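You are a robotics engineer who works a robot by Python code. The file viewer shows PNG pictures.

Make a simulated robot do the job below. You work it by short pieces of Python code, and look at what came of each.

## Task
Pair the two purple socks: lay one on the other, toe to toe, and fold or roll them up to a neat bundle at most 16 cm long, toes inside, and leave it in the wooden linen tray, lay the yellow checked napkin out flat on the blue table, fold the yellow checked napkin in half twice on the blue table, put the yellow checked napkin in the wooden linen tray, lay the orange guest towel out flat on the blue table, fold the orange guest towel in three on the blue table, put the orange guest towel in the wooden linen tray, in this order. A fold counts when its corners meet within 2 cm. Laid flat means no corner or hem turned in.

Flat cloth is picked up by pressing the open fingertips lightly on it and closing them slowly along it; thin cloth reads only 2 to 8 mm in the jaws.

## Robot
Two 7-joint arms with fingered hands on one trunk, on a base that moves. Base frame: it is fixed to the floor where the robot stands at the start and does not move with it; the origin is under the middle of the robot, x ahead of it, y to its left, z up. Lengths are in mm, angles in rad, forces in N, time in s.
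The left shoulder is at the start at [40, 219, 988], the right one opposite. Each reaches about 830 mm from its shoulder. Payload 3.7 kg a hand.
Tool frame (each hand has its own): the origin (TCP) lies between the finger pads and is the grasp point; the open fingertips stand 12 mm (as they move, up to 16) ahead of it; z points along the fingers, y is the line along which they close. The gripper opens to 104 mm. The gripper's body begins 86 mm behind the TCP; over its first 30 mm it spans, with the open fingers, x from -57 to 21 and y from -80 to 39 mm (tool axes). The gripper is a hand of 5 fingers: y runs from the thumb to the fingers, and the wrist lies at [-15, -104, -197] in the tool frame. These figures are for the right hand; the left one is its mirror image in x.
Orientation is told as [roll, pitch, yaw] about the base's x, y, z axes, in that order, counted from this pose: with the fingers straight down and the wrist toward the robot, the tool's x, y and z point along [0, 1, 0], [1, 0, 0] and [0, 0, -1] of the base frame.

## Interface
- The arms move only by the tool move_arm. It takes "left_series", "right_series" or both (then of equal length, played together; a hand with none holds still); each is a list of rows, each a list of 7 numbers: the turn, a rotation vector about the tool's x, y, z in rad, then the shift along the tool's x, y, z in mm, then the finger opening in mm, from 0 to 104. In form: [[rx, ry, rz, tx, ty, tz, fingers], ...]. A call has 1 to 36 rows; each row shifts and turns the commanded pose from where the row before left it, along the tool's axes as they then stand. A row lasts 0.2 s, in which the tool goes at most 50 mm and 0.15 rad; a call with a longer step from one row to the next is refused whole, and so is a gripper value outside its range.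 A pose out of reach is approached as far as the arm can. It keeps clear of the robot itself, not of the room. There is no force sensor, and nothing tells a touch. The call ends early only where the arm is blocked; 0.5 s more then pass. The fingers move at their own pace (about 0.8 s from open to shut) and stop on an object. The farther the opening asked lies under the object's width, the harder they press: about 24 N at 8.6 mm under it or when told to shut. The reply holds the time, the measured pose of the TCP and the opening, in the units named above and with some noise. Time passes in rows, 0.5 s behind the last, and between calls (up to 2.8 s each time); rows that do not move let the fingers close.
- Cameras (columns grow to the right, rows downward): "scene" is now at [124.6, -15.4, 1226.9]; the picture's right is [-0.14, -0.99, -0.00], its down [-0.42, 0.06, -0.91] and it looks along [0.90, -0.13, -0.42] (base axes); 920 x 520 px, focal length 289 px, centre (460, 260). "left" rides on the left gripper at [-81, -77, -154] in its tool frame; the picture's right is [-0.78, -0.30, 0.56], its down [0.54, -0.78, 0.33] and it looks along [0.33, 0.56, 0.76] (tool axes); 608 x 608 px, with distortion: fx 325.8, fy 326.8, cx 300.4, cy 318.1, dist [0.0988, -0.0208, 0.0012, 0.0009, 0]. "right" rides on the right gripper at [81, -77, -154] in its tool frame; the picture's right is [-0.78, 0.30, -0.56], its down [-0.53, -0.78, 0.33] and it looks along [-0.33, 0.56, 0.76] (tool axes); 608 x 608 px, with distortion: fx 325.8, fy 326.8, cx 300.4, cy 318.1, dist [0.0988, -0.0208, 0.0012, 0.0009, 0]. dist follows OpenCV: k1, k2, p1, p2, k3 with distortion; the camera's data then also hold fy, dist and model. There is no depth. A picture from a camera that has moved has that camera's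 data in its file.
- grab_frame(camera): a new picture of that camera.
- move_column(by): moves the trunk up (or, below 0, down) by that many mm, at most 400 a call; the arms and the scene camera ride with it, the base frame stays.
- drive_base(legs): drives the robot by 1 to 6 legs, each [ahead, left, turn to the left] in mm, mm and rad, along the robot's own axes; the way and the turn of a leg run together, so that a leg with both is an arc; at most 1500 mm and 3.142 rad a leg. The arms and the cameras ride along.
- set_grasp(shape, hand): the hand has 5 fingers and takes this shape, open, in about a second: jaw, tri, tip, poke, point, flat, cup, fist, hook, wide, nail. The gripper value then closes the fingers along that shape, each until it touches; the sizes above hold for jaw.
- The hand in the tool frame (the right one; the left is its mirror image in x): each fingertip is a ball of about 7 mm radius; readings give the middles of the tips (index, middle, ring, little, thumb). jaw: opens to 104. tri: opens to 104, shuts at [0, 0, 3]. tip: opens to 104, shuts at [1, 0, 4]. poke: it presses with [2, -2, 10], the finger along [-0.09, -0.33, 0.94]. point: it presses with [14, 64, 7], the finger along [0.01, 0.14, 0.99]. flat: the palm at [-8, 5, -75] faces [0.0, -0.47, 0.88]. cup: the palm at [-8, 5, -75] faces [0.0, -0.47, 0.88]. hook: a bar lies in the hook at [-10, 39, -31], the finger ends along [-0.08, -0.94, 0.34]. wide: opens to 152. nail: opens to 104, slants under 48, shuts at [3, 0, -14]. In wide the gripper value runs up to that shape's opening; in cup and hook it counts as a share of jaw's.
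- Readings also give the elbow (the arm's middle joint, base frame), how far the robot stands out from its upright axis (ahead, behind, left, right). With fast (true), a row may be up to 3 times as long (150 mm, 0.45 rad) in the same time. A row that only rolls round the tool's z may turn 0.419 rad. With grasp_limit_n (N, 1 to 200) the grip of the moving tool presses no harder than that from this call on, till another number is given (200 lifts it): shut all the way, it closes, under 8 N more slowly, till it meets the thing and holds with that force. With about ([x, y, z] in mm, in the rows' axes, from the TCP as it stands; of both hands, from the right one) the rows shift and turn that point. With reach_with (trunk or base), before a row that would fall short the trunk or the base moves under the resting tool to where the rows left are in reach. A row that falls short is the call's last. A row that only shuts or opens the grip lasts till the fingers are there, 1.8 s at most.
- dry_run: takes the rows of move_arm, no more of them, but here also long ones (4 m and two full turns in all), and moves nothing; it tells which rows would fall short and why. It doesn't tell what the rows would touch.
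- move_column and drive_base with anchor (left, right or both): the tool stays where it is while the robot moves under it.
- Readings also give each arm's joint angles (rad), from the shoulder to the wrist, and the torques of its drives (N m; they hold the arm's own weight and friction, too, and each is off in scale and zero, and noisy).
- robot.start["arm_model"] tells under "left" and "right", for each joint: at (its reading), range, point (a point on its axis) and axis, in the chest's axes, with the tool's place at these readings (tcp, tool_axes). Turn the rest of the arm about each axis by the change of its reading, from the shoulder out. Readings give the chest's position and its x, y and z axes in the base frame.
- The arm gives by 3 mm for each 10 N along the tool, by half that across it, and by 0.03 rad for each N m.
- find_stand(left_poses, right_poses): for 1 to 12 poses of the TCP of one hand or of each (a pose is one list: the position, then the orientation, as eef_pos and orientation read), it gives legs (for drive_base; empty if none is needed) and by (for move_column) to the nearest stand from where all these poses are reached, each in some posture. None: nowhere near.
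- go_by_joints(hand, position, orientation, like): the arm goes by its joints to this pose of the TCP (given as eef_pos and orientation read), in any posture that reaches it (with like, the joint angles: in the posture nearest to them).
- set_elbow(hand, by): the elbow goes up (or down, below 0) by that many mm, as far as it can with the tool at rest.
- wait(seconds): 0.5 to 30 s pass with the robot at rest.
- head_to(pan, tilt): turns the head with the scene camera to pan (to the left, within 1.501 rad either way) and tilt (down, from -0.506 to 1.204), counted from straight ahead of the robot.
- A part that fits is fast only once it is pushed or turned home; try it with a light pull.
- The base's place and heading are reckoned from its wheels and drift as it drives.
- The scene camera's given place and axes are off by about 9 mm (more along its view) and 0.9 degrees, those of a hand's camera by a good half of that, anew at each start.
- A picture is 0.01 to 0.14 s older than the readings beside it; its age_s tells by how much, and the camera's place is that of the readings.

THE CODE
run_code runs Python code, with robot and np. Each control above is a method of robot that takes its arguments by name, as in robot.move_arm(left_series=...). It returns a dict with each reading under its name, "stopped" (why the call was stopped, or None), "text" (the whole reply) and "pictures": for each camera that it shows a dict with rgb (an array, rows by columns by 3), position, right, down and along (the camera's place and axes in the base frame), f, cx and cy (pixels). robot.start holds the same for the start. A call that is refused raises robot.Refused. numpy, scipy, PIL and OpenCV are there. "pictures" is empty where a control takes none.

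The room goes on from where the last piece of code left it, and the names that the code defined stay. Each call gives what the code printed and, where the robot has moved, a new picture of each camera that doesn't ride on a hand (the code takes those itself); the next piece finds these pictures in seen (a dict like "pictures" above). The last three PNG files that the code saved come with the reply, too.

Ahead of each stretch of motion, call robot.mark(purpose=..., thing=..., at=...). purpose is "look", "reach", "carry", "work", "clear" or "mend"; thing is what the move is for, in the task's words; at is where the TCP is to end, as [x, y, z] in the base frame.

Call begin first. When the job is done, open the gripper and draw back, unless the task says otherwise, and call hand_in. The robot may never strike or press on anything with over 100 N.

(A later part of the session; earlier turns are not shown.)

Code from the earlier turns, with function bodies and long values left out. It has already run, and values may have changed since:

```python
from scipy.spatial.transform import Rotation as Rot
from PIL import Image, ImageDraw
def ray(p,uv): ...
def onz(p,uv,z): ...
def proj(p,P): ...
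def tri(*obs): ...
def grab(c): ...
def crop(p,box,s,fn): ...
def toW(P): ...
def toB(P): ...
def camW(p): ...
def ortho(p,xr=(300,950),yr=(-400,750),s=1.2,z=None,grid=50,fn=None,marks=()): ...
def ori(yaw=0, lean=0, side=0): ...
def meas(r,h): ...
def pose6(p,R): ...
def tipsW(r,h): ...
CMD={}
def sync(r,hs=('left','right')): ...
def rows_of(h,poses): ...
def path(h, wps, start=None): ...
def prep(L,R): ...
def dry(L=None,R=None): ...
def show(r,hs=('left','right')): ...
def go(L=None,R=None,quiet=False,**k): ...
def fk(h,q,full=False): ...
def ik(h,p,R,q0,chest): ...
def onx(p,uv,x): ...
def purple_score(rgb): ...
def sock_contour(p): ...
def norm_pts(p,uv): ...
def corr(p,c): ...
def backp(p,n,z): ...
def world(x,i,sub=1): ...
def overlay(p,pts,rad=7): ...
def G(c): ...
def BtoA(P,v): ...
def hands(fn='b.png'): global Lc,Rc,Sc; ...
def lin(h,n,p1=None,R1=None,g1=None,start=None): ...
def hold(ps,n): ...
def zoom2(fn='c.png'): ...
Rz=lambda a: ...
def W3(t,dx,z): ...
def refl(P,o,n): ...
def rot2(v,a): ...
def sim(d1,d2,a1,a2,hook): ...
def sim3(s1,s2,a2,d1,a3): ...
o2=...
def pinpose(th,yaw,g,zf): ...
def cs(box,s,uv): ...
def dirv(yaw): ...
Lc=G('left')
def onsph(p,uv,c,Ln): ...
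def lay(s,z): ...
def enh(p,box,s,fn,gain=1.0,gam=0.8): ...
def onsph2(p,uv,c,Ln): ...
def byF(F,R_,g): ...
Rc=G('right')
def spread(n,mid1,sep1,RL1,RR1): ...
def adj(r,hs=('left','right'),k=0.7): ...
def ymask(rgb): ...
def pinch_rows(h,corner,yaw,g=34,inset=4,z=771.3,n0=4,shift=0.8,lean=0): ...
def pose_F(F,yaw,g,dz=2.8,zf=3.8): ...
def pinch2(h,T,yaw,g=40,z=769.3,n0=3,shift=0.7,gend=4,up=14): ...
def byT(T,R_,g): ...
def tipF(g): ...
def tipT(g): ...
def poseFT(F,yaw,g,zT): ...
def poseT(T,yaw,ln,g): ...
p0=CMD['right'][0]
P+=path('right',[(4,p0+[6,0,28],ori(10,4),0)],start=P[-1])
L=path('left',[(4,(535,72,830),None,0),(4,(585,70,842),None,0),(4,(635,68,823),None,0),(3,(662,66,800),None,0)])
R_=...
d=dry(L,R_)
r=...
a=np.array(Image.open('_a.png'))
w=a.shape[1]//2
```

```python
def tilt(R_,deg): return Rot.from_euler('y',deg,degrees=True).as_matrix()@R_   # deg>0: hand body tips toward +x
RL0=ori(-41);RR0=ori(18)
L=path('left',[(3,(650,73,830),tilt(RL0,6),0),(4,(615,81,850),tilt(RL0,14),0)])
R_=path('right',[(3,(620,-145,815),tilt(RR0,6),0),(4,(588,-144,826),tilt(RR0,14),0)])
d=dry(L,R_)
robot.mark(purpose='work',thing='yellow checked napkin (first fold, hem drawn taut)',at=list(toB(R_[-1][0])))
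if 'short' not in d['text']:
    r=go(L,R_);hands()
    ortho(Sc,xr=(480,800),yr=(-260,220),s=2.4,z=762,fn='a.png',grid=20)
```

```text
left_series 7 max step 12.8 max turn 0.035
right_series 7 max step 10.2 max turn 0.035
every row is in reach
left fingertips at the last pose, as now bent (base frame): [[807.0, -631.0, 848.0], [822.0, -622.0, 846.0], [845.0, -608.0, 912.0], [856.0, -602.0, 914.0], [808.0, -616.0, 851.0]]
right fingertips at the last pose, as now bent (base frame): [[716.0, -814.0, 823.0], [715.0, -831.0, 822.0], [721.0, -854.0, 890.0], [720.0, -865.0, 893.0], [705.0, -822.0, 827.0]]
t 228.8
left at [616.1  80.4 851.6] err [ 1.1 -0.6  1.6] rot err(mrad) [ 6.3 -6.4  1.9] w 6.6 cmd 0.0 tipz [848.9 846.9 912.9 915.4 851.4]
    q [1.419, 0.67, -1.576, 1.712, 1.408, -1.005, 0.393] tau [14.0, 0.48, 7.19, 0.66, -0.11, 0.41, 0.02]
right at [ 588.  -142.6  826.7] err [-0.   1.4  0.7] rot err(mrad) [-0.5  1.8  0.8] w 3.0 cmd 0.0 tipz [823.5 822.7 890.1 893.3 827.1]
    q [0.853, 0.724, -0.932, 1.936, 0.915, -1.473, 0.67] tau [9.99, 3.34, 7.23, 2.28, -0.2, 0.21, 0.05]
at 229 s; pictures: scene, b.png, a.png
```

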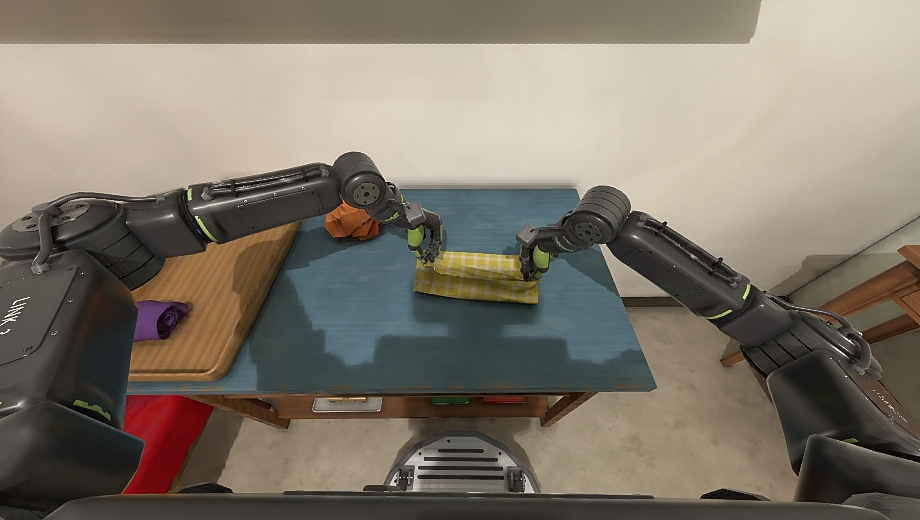

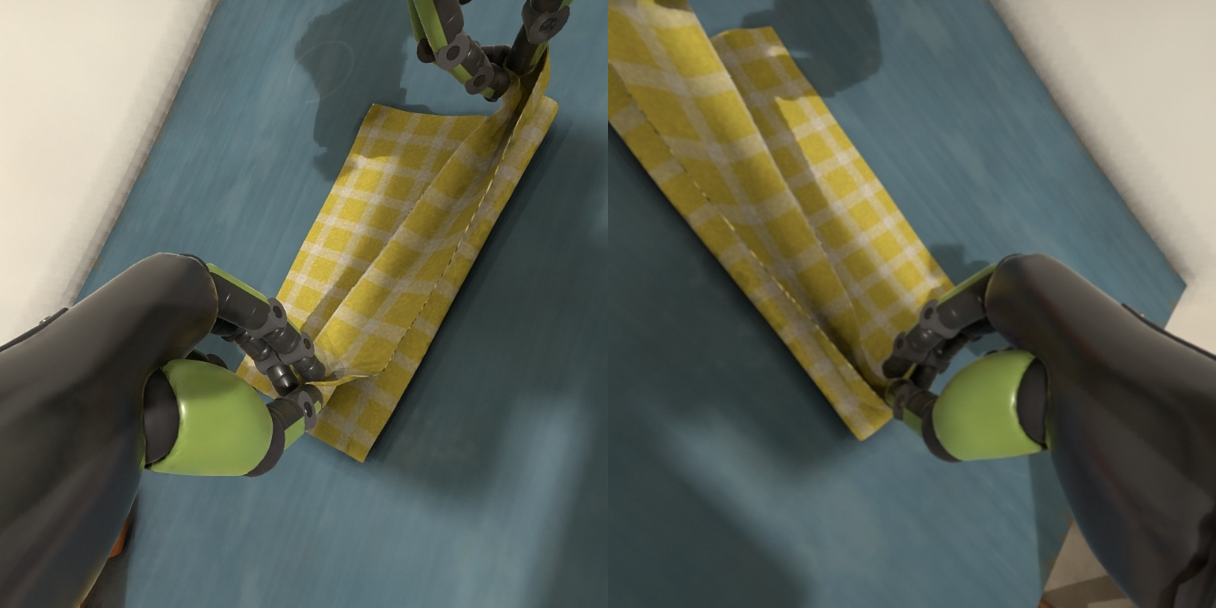

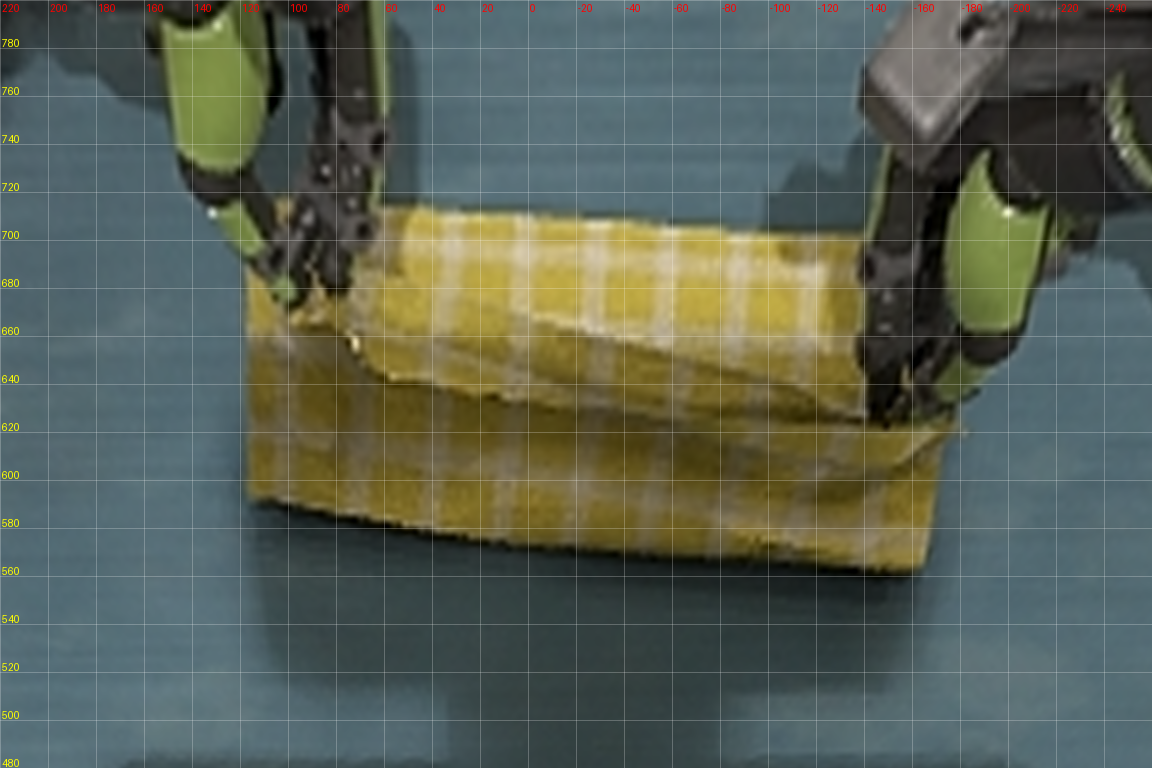

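```python
L=path('left',[(3,(628,80,820),tilt(RL0,16),0),(3,(645,79,795),tilt(RL0,18),0),(2,(655,78,785),tilt(RL0,18),0)])
R_=path('right',[(3,(602,-145,805),tilt(RR0,16),0),(3,(618,-147,790),tilt(RR0,18),0),(2,(628,-148,784),tilt(RR0,18),0)])
d=dry(L,R_)
robot.mark(purpose='work',thing='yellow checked napkin (first fold)',at=list(toB(R_[-1][0])))
def o2v(cams,xr,yr,z,s=3,grid=10,fn='a.png',marks=()):
    o2(cams,xr,yr,z,s=s,grid=grid,fn='_a.png',marks=marks)
    a=np.array(Image.open('_a.png'));w=a.shape[1]//len(cams);import os;os.remove('_a.png')
    Image.fromarray(np.vstack([a[:,i*w:(i+1)*w] for i in range(len(cams))])).save(fn)
if 'short' not in d['text']:
    r=go(L,R_);hands()
    o2v([Lc,Rc,Sc],(555,735),(-190,130),768,s=2.6)
```

```text
left_series 8 max step 12.3 max turn 0.012
right_series 8 max step 9.5 max turn 0.012
every row is in reach
left fingertips at the last pose, as now bent (base frame): [[844.0, -647.0, 783.0], [859.0, -638.0, 781.0], [886.0, -626.0, 845.0], [897.0, -619.0, 847.0], [845.0, -632.0, 787.0]]
right fingertips at the last pose, as now bent (base frame): [[753.0, -830.0, 781.0], [751.0, -847.0, 780.0], [761.0, -872.0, 846.0], [761.0, -883.0, 850.0], [742.0, -839.0, 786.0]]
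t 231.1
left at [656.6  78.1 786.1] err [1.6 0.1 1.1] rot err(mrad) [-0.1 -4.5 -0.2] w 6.6 cmd 0.0 tipz [783.5 780.7 845.1 847.  786.3]
    q [1.316, 0.525, -1.592, 1.372, 1.52, -0.948, 0.155] tau [15.64, 1.58, 6.62, 1.64, -0.2, 0.53, 0.09]
right at [ 627.3 -147.4  782.8] err [-0.7  0.6 -1.2] rot err(mrad) [ 0.4 -1.2  0.8] w 3.0 cmd 0.0 tipz [779.4 778.4 844.8 847.6 783.5]
    q [0.862, 0.632, -0.958, 1.662, 0.934, -1.389, 0.524] tau [11.53, 2.46, 6.22, 3.13, -0.28, 0.33, 0.09]
at 231 s; pictures: scene, b.png, a.png
```

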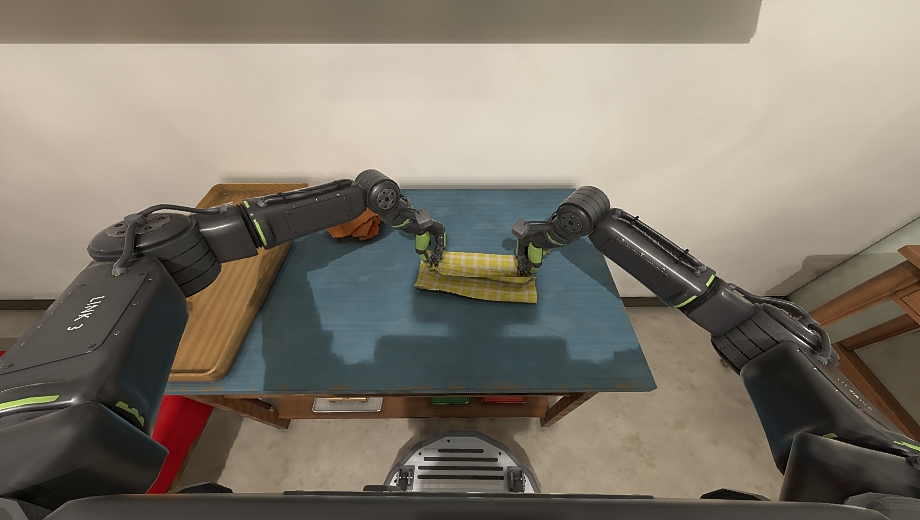

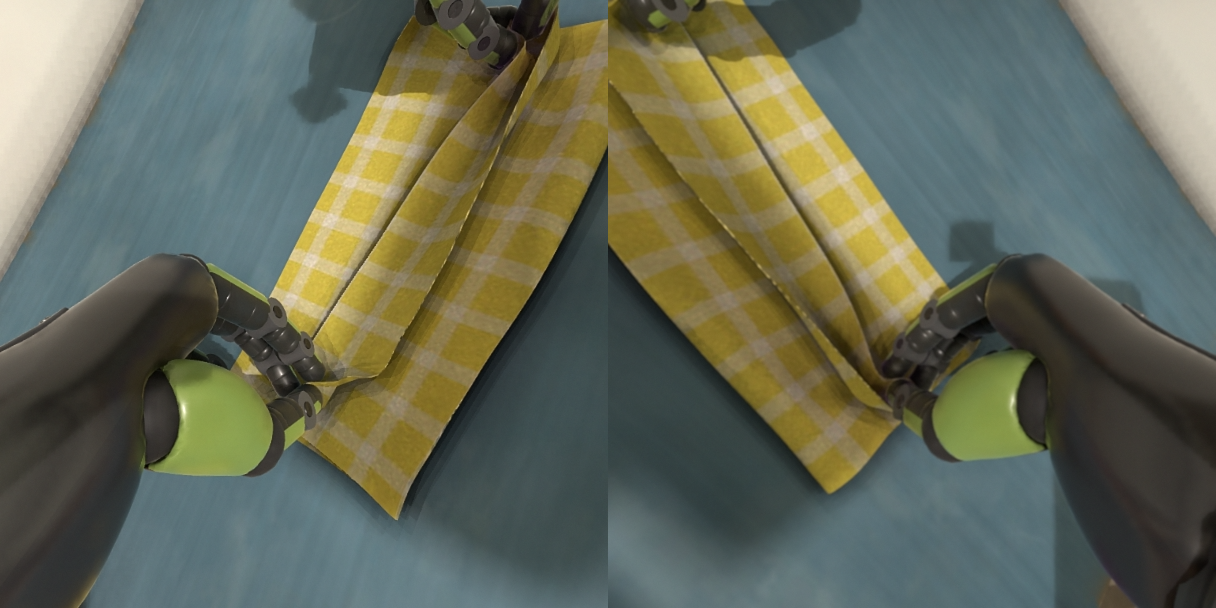

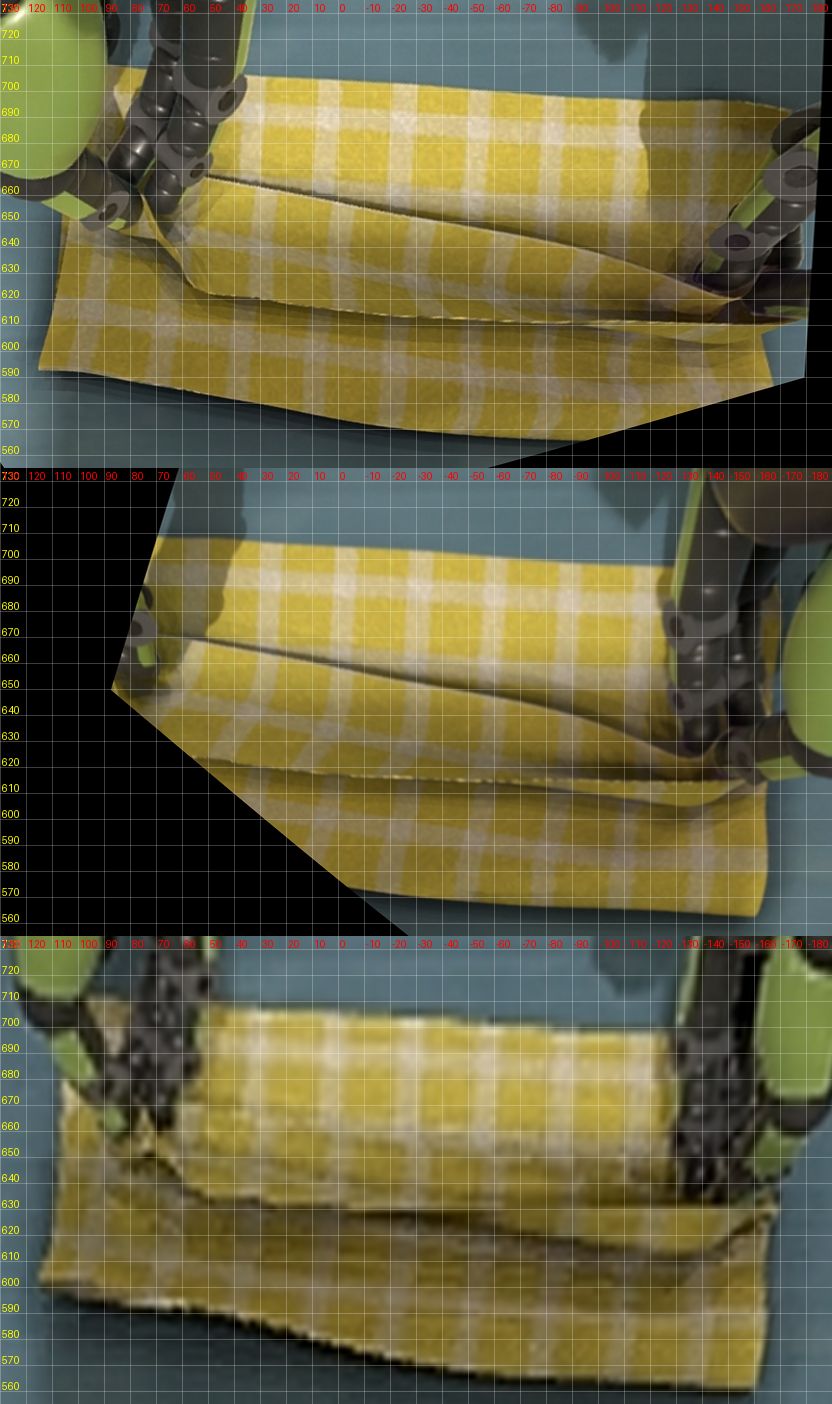

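```python
RL1=tilt(ori(-62),18);RRt=tilt(RR0,18)
L=path('left',[(3,(668,79,785),tilt(ori(-48),18),0),(5,(686,80,784),RL1,0)]);L=hold(L,6)
R_=path('right',[(4,(643,-149,782),RRt,0)])
R_+=path('right',[(3,(655,-147,783),tilt(RR0,10),24),(4,(690,-150,790),tilt(RR0,0),34),(3,(700,-165,830),ori(24),40)],start=R_[-1])
d=dry(L,R_)
robot.mark(purpose='work',thing='yellow checked napkin (first fold, hem laid on hem)',at=list(toB(L[-1][0])))
if 'short' not in d['text']:
    r=go(L,R_);hands()
    o2v([Lc,Rc,Sc],(555,735),(-190,130),768,s=2.6)
```

```text
left_series 14 max step 4.9 max turn 0.049
right_series 14 max step 18.9 max turn 0.047
every row is in reach
left fingertips at the last pose, as now bent (base frame): [[870.0, -653.0, 784.0], [887.0, -650.0, 780.0], [920.0, -642.0, 842.0], [933.0, -639.0, 843.0], [877.0, -640.0, 785.0]]
right fingertips at the last pose, as now bent (base frame): [[815.0, -870.0, 828.0], [816.0, -887.0, 828.0], [807.0, -906.0, 897.0], [807.0, -917.0, 901.0], [804.0, -879.0, 830.0]]
t 234.3
left at [687.3  78.8 785. ] err [ 1.3 -1.2  1. ] rot err(mrad) [-2.1 -3.7  3.3] w 6.7 cmd 0.0 tipz [783.7 779.6 841.7 842.7 784.9]
    q [1.25, 0.386, -1.428, 0.974, 1.812, -1.117, -0.559] tau [16.7, 1.32, 5.82, 1.57, 0.38, 0.28, 0.07]
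right at [ 699.8 -166.1  831.4] err [-0.2 -1.1  1.4] rot err(mrad) [ 1.7 -1.4  2.1] w 38.3 cmd 40.0 tipz [827.5 827.2 887.2 893.6 828.4]
    q [0.92, 0.686, -0.935, 1.644, 0.871, -1.155, 0.358] tau [11.87, 2.35, 7.71, 2.62, -0.24, 0.61, 0.05]
at 234 s; pictures: scene, b.png, a.png
```

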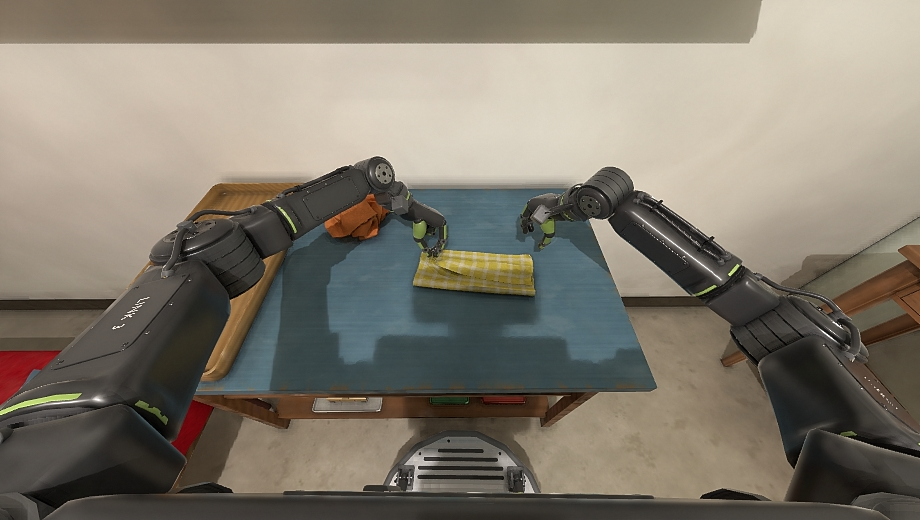

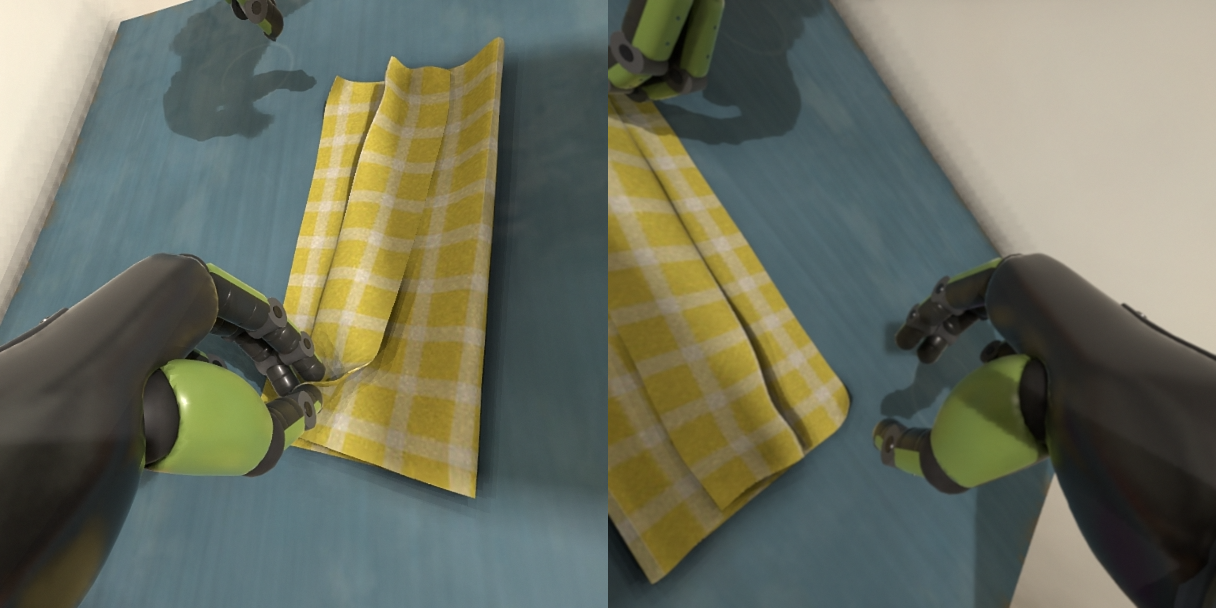

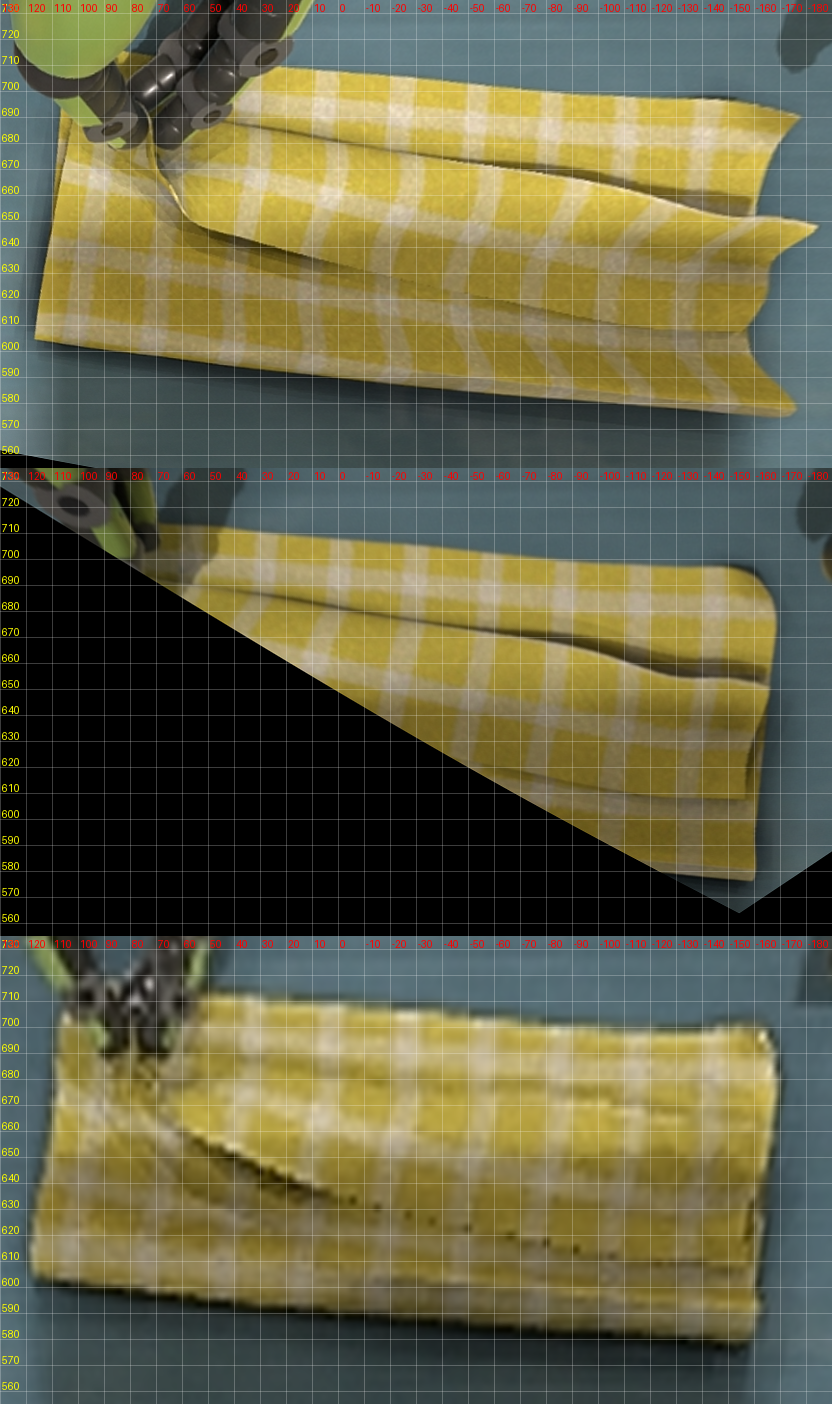

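```python
adj(r)
L=path('left',[(6,(668,83,824),tilt(ori(-40),18),0)]);L=hold(L,3)
q=poseT((600,-55,800),28,15,45)
R_=path('right',[(4,(665,-115,835),ori(26,6),42),(5,)+q])
d=dry(L,R_)
robot.mark(purpose='mend',thing='yellow checked napkin (hooked hem)',at=list(toB(R_[-1][0])))
if 'short' not in d['text']:
    r=go(L,R_);hands()
    o2v([Lc,Rc,Sc],(555,735),(-190,130),768,s=2.6)
```

```text
left_series 9 max step 9.1 max turn 0.064
right_series 9 max step 20.4 max turn 0.032
every row is in reach
left fingertips at the last pose, as now bent (base frame): [[857.0, -646.0, 822.0], [872.0, -636.0, 819.0], [899.0, -624.0, 884.0], [910.0, -617.0, 885.0], [858.0, -631.0, 825.0]]
right fingertips at the last pose, as now bent (base frame): [[805.0, -726.0, 814.0], [807.0, -743.0, 814.0], [762.0, -766.0, 863.0], [761.0, -778.0, 869.0], [754.0, -743.0, 801.0]]
t 237.1
left at [668.7  83.7 823.7] err [ 0.7  0.7 -0.3] rot err(mrad) [-5.   0.4 -8.1] w 6.7 cmd 0.0 tipz [821.1 818.2 882.5 884.4 823.9]
    q [1.395, 0.529, -1.585, 1.358, 1.588, -1.009, 0.143] tau [15.98, 0.79, 7.15, 1.35, 0.04, 0.4, 0.06]
right at [623.4 -41.6 811.7] err [-1.2  0.9  0.6] rot err(mrad) [0.8 4.7 3.1] w 44.0 cmd 45.0 tipz [815.6 814.1 863.8 869.7 800.8]
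    q [0.677, 0.581, -1.012, 1.986, 0.344, -1.072, 0.7] tau [9.58, 1.64, 7.06, 4.02, -0.46, 0.69, 0.0]
at 237 s; pictures: scene, b.png, a.png
```

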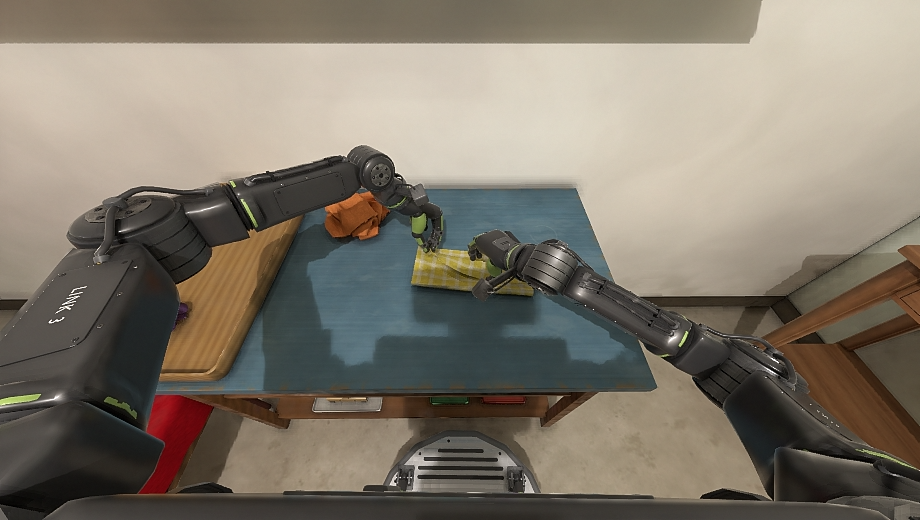

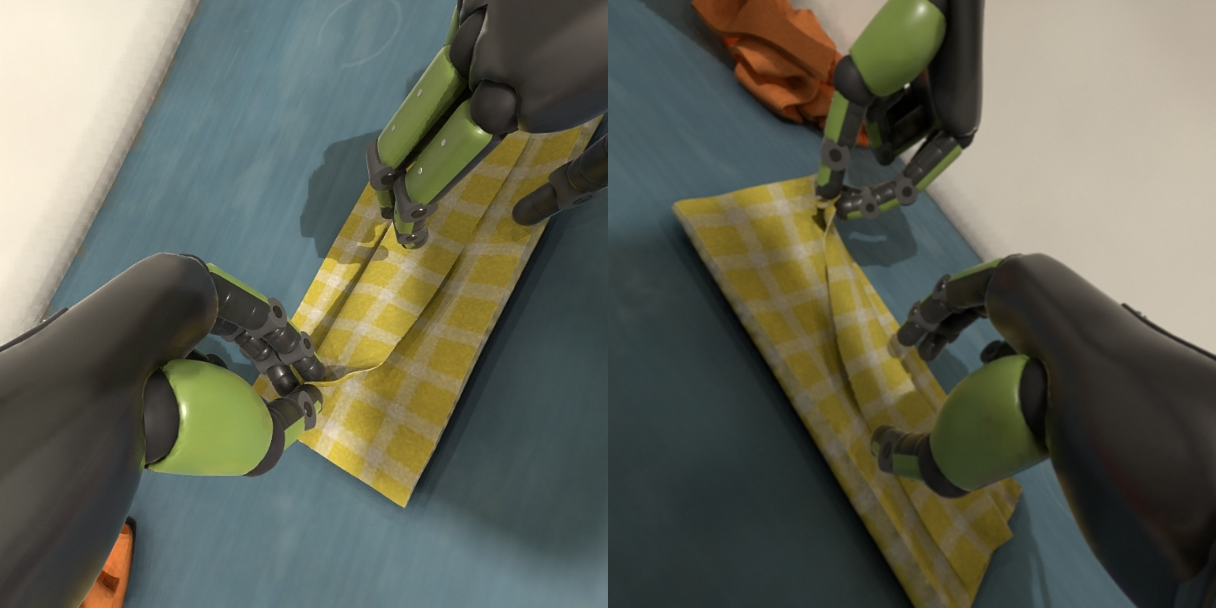

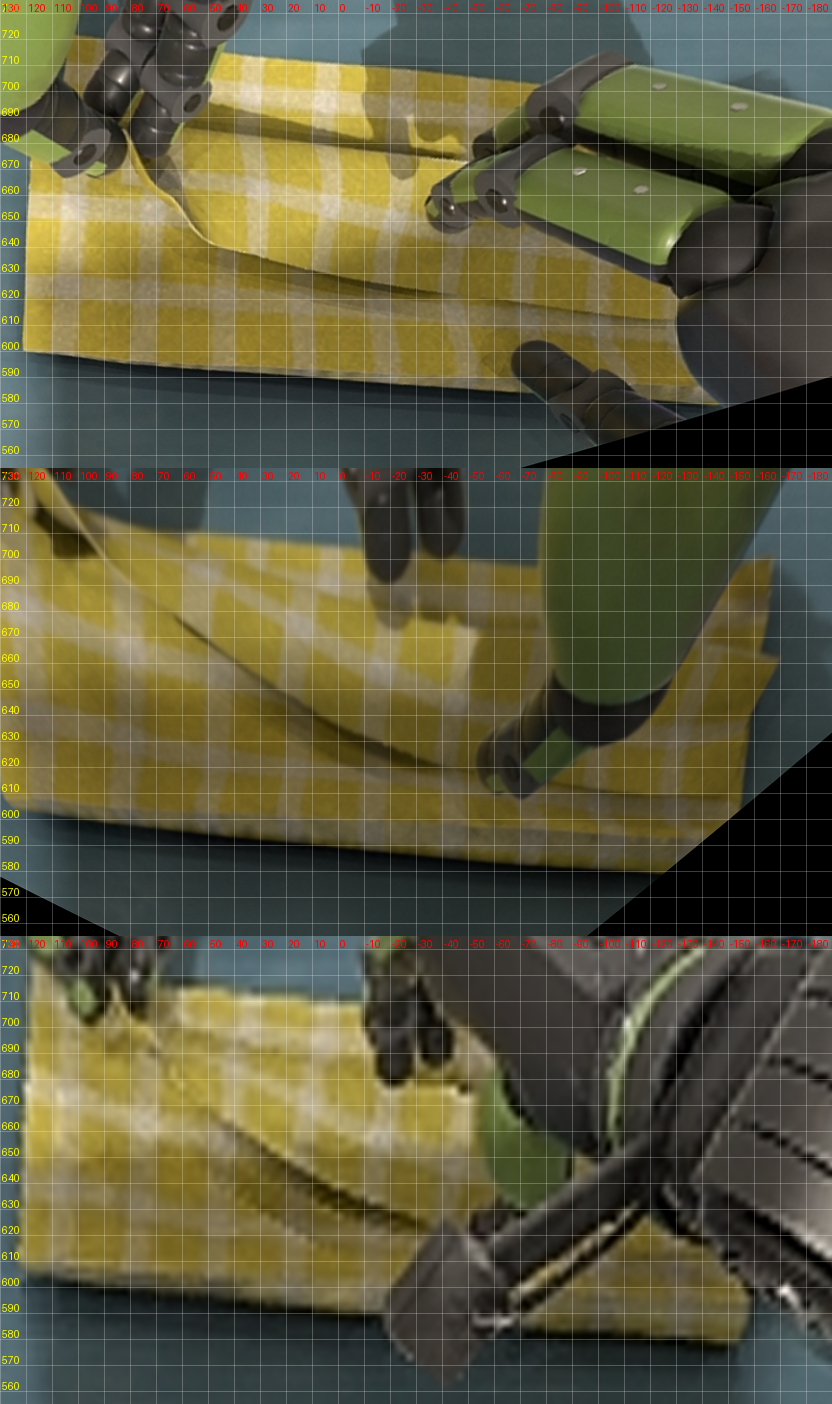

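```python
L=path('left',[(9,(676,76,832),ori(22,-20),0)])
d=dry(L=L)
if 'short' not in d['text']:
    r=go(L=L);hands()
    o2v([Lc,Rc,Sc],(555,735),(-190,130),768,s=2.6)
```

```text
left_series 9 max step 1.9 max turn 0.119
every row is in reach
left fingertips at the last pose, as now bent (base frame): [[874.0, -653.0, 827.0], [873.0, -635.0, 828.0], [883.0, -618.0, 896.0], [883.0, -606.0, 900.0], [862.0, -645.0, 833.0]]
t 239.4
left at [674.4  74.9 832.5] err [-1.6 -1.1  0.5] rot err(mrad) [ 6.  -7.3 -1. ] w 5.8 cmd 0.0 tipz [827.3 827.7 896.6 900.8 832.8]
    q [1.508, 0.367, -1.71, 1.403, 1.229, -1.367, 1.482] tau [15.89, 0.65, 6.22, -0.04, -0.49, 0.11, 0.13]
at 240 s; pictures: scene, b.png, a.png
```

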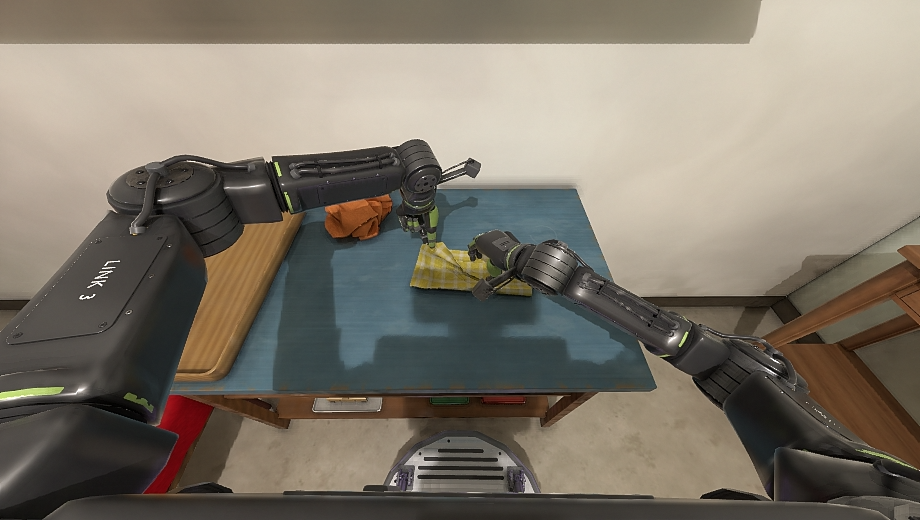

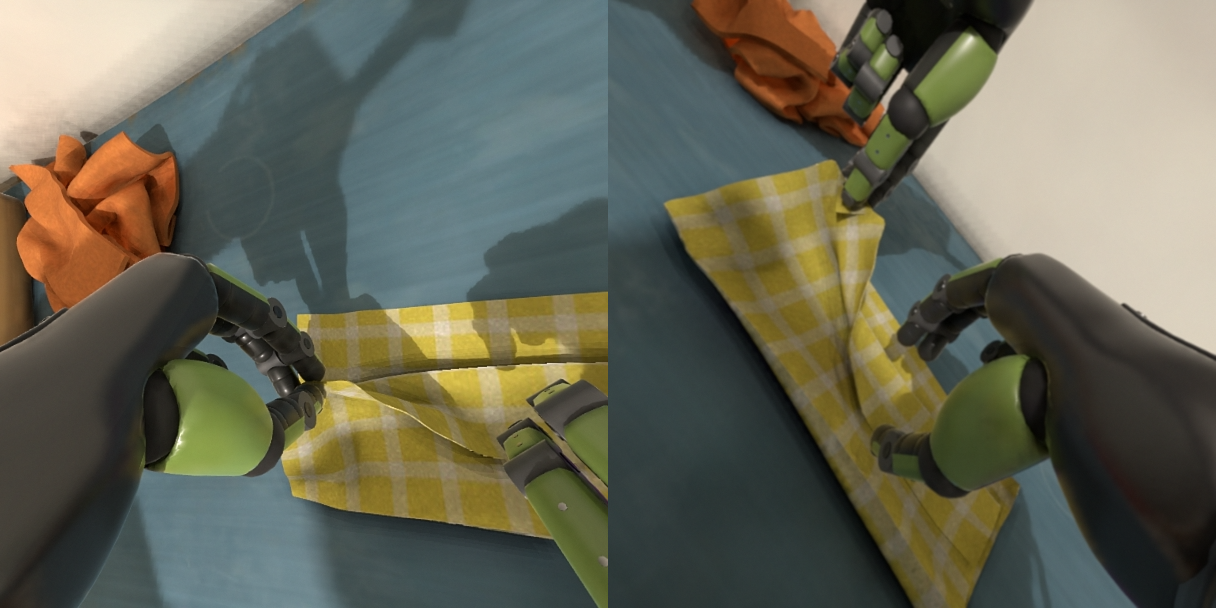

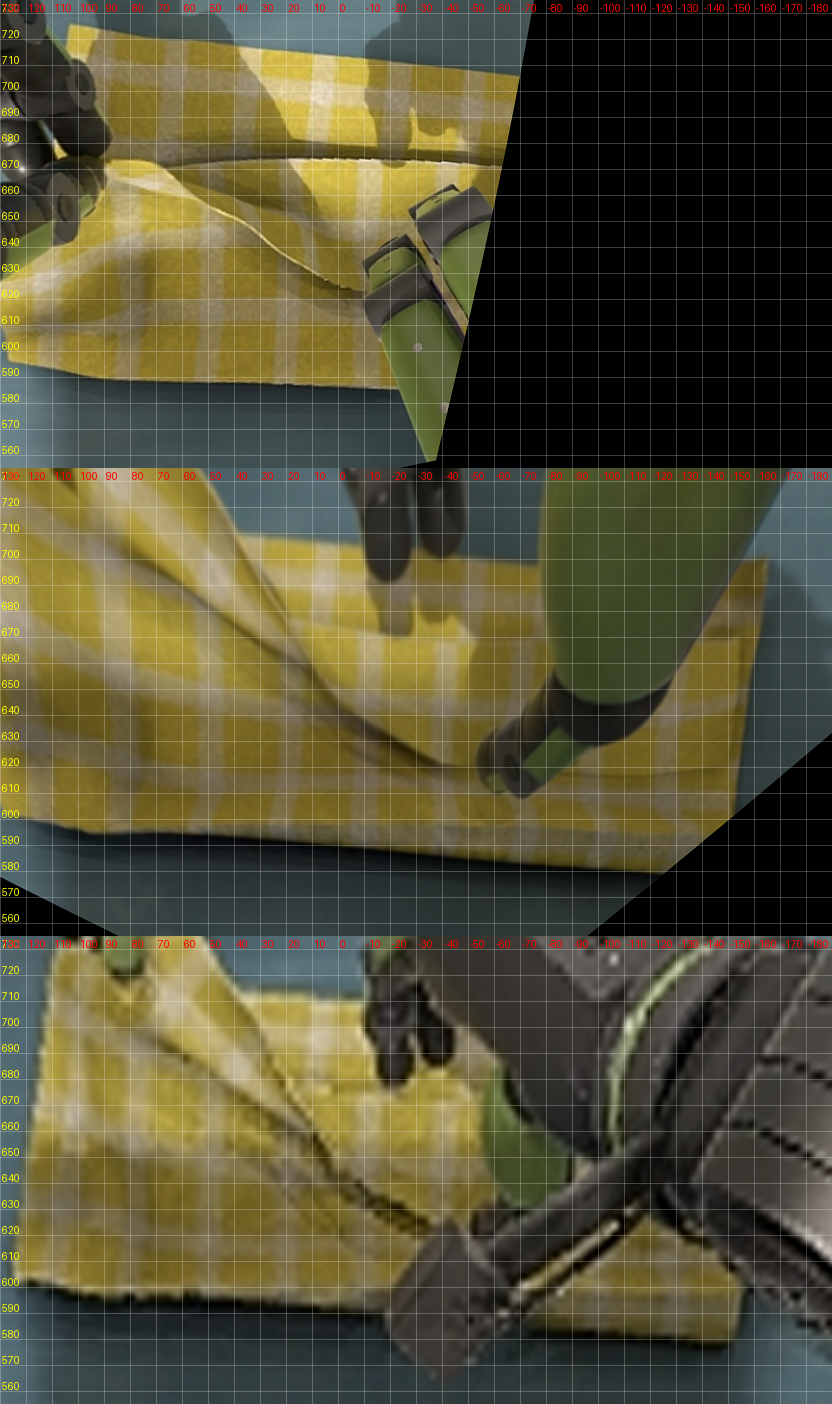

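```python
bL=(280,340,540,540);bR=(100,170,320,470)
enh(Lc,bL,5,'a.png',gain=1.15);enh(Rc,bR,4,'c.png',gain=1.7)
```

```text
at 240 s; pictures: a.png, c.png
```

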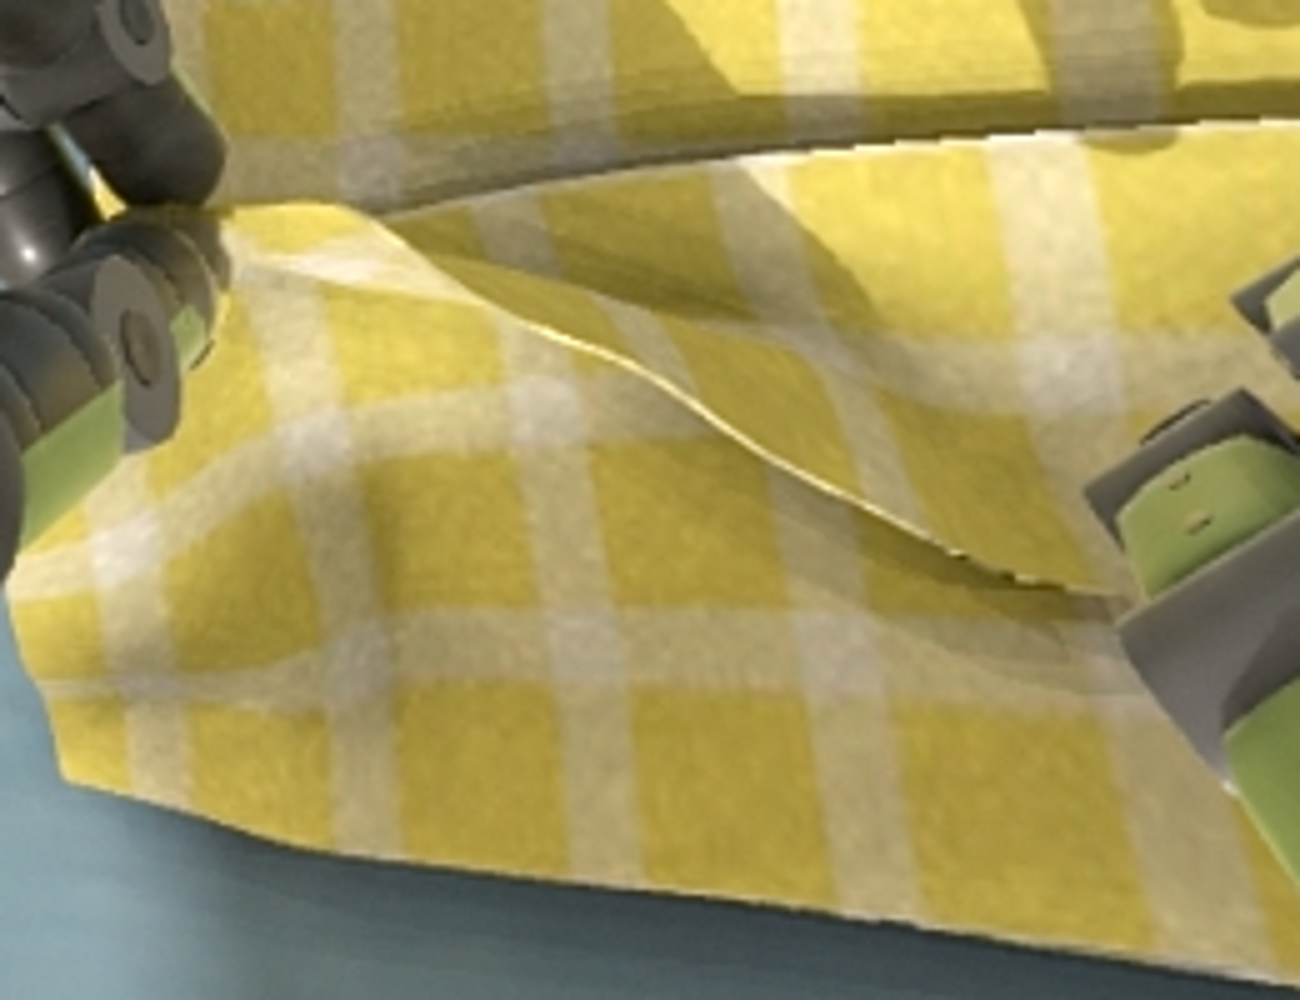

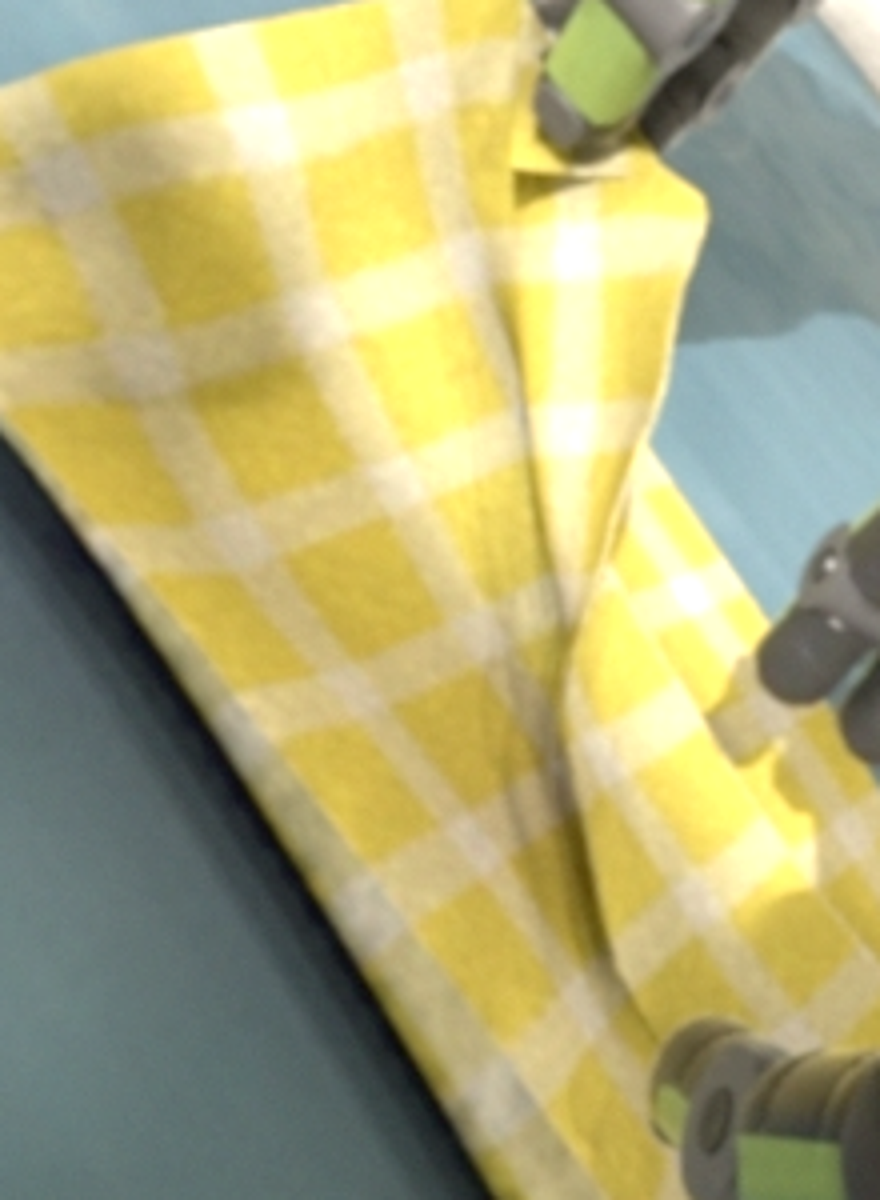

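```python
for n,a,b in [('s6c2',(360,655),(140,360)),('s6c3',(585,650),(240,540)),('s6c4',(840,650),(350,690)),('s7c2',(310,445),(315,315)),('s7c3',(545,410),(400,475)),('hem c2',(385,225),(705,230)),('hem c3',(670,380),(650,420)),('hem c4',(900,520),(590,610)),('hem c5',(1110,595),(575,790)),('s9c5',(1070,370),(600,760)),('s9c4',(800,340),(610,600))]:
    print(n,tri((Lc,cs(bL,5,a)),(Rc,cs(bR,4,b))))
```

```text
s6c2 (array([615.4,  77. , 774.6]), [1.0, 1.0])
s6c3 (array([614.7,  48.4, 767.6]), [0.0, 0.0])
s6c4 (array([615.1,  19.4, 765.8]), [0.5, 0.5])
s7c2 (array([643.5,  75.9, 781.2]), [0.1, 0.1])
s7c3 (array([644.7,  47.5, 772.1]), [0.5, 0.5])
hem c2 (array([675.7,  45.7, 831.7]), [0.3, 0.3])
hem c3 (array([656.2,  25.2, 813.2]), [0.2, 0.2])
hem c4 (array([638. ,   7.4, 794.6]), [0.6, 0.6])
hem c5 (array([626.6, -11.7, 779.2]), [2.3, 2.3])
s9c5 (array([646.6, -11.4, 766. ]), [0.3, 0.3])
s9c4 (array([654.5,  11.7, 783.7]), [3.0, 3.0])
at 240 s; pictures: none, as the robot has not moved
```

```python
adj(r)
R_=path('right',[(5,)+poseT((615,13,781),2,32,90),(4,)+poseT((650,10,777),0,32,90),(4,)+poseT((655,-35,781),8,26,62)])
d=dry(R=R_)
robot.mark(purpose='mend',thing='yellow checked napkin (hooked hem)',at=list(toB(R_[-1][0])))
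if 'short' not in d['text']:
    r=go(R=R_);print(tipsW(r,'right'));hands()
    o2v([Lc,Rc,Sc],(555,735),(-190,130),768,s=2.6)
```

```text
right_series 13 max step 16.9 max turn 0.109
every row is in reach
right fingertips at the last pose, as now bent (base frame): [[873.0, -746.0, 810.0], [868.0, -763.0, 810.0], [808.0, -767.0, 848.0], [802.0, -778.0, 853.0], [818.0, -744.0, 785.0]]
t 242.8
right at [686.7 -32.2 801.6] err [-0.5 -1.2  0.4] rot err(mrad) [-3.4 -1.7 -1.4] w 66.7 cmd 62.0 tipz [814.4 815.6 848.7 854.  780.3]
    q [0.585, 0.351, -0.977, 1.785, -0.201, -1.122, 1.0] tau [10.3, -0.48, 5.17, 4.59, -0.83, 0.39, 0.03]
[[721.7 -19.6 814.4]
 [724.7 -36.4 815.6]
 [659.6 -60.8 848.7]
 [657.2 -73.8 854. ]
 [650.9 -36.5 780.3]]
at 243 s; pictures: scene, b.png, a.png
```

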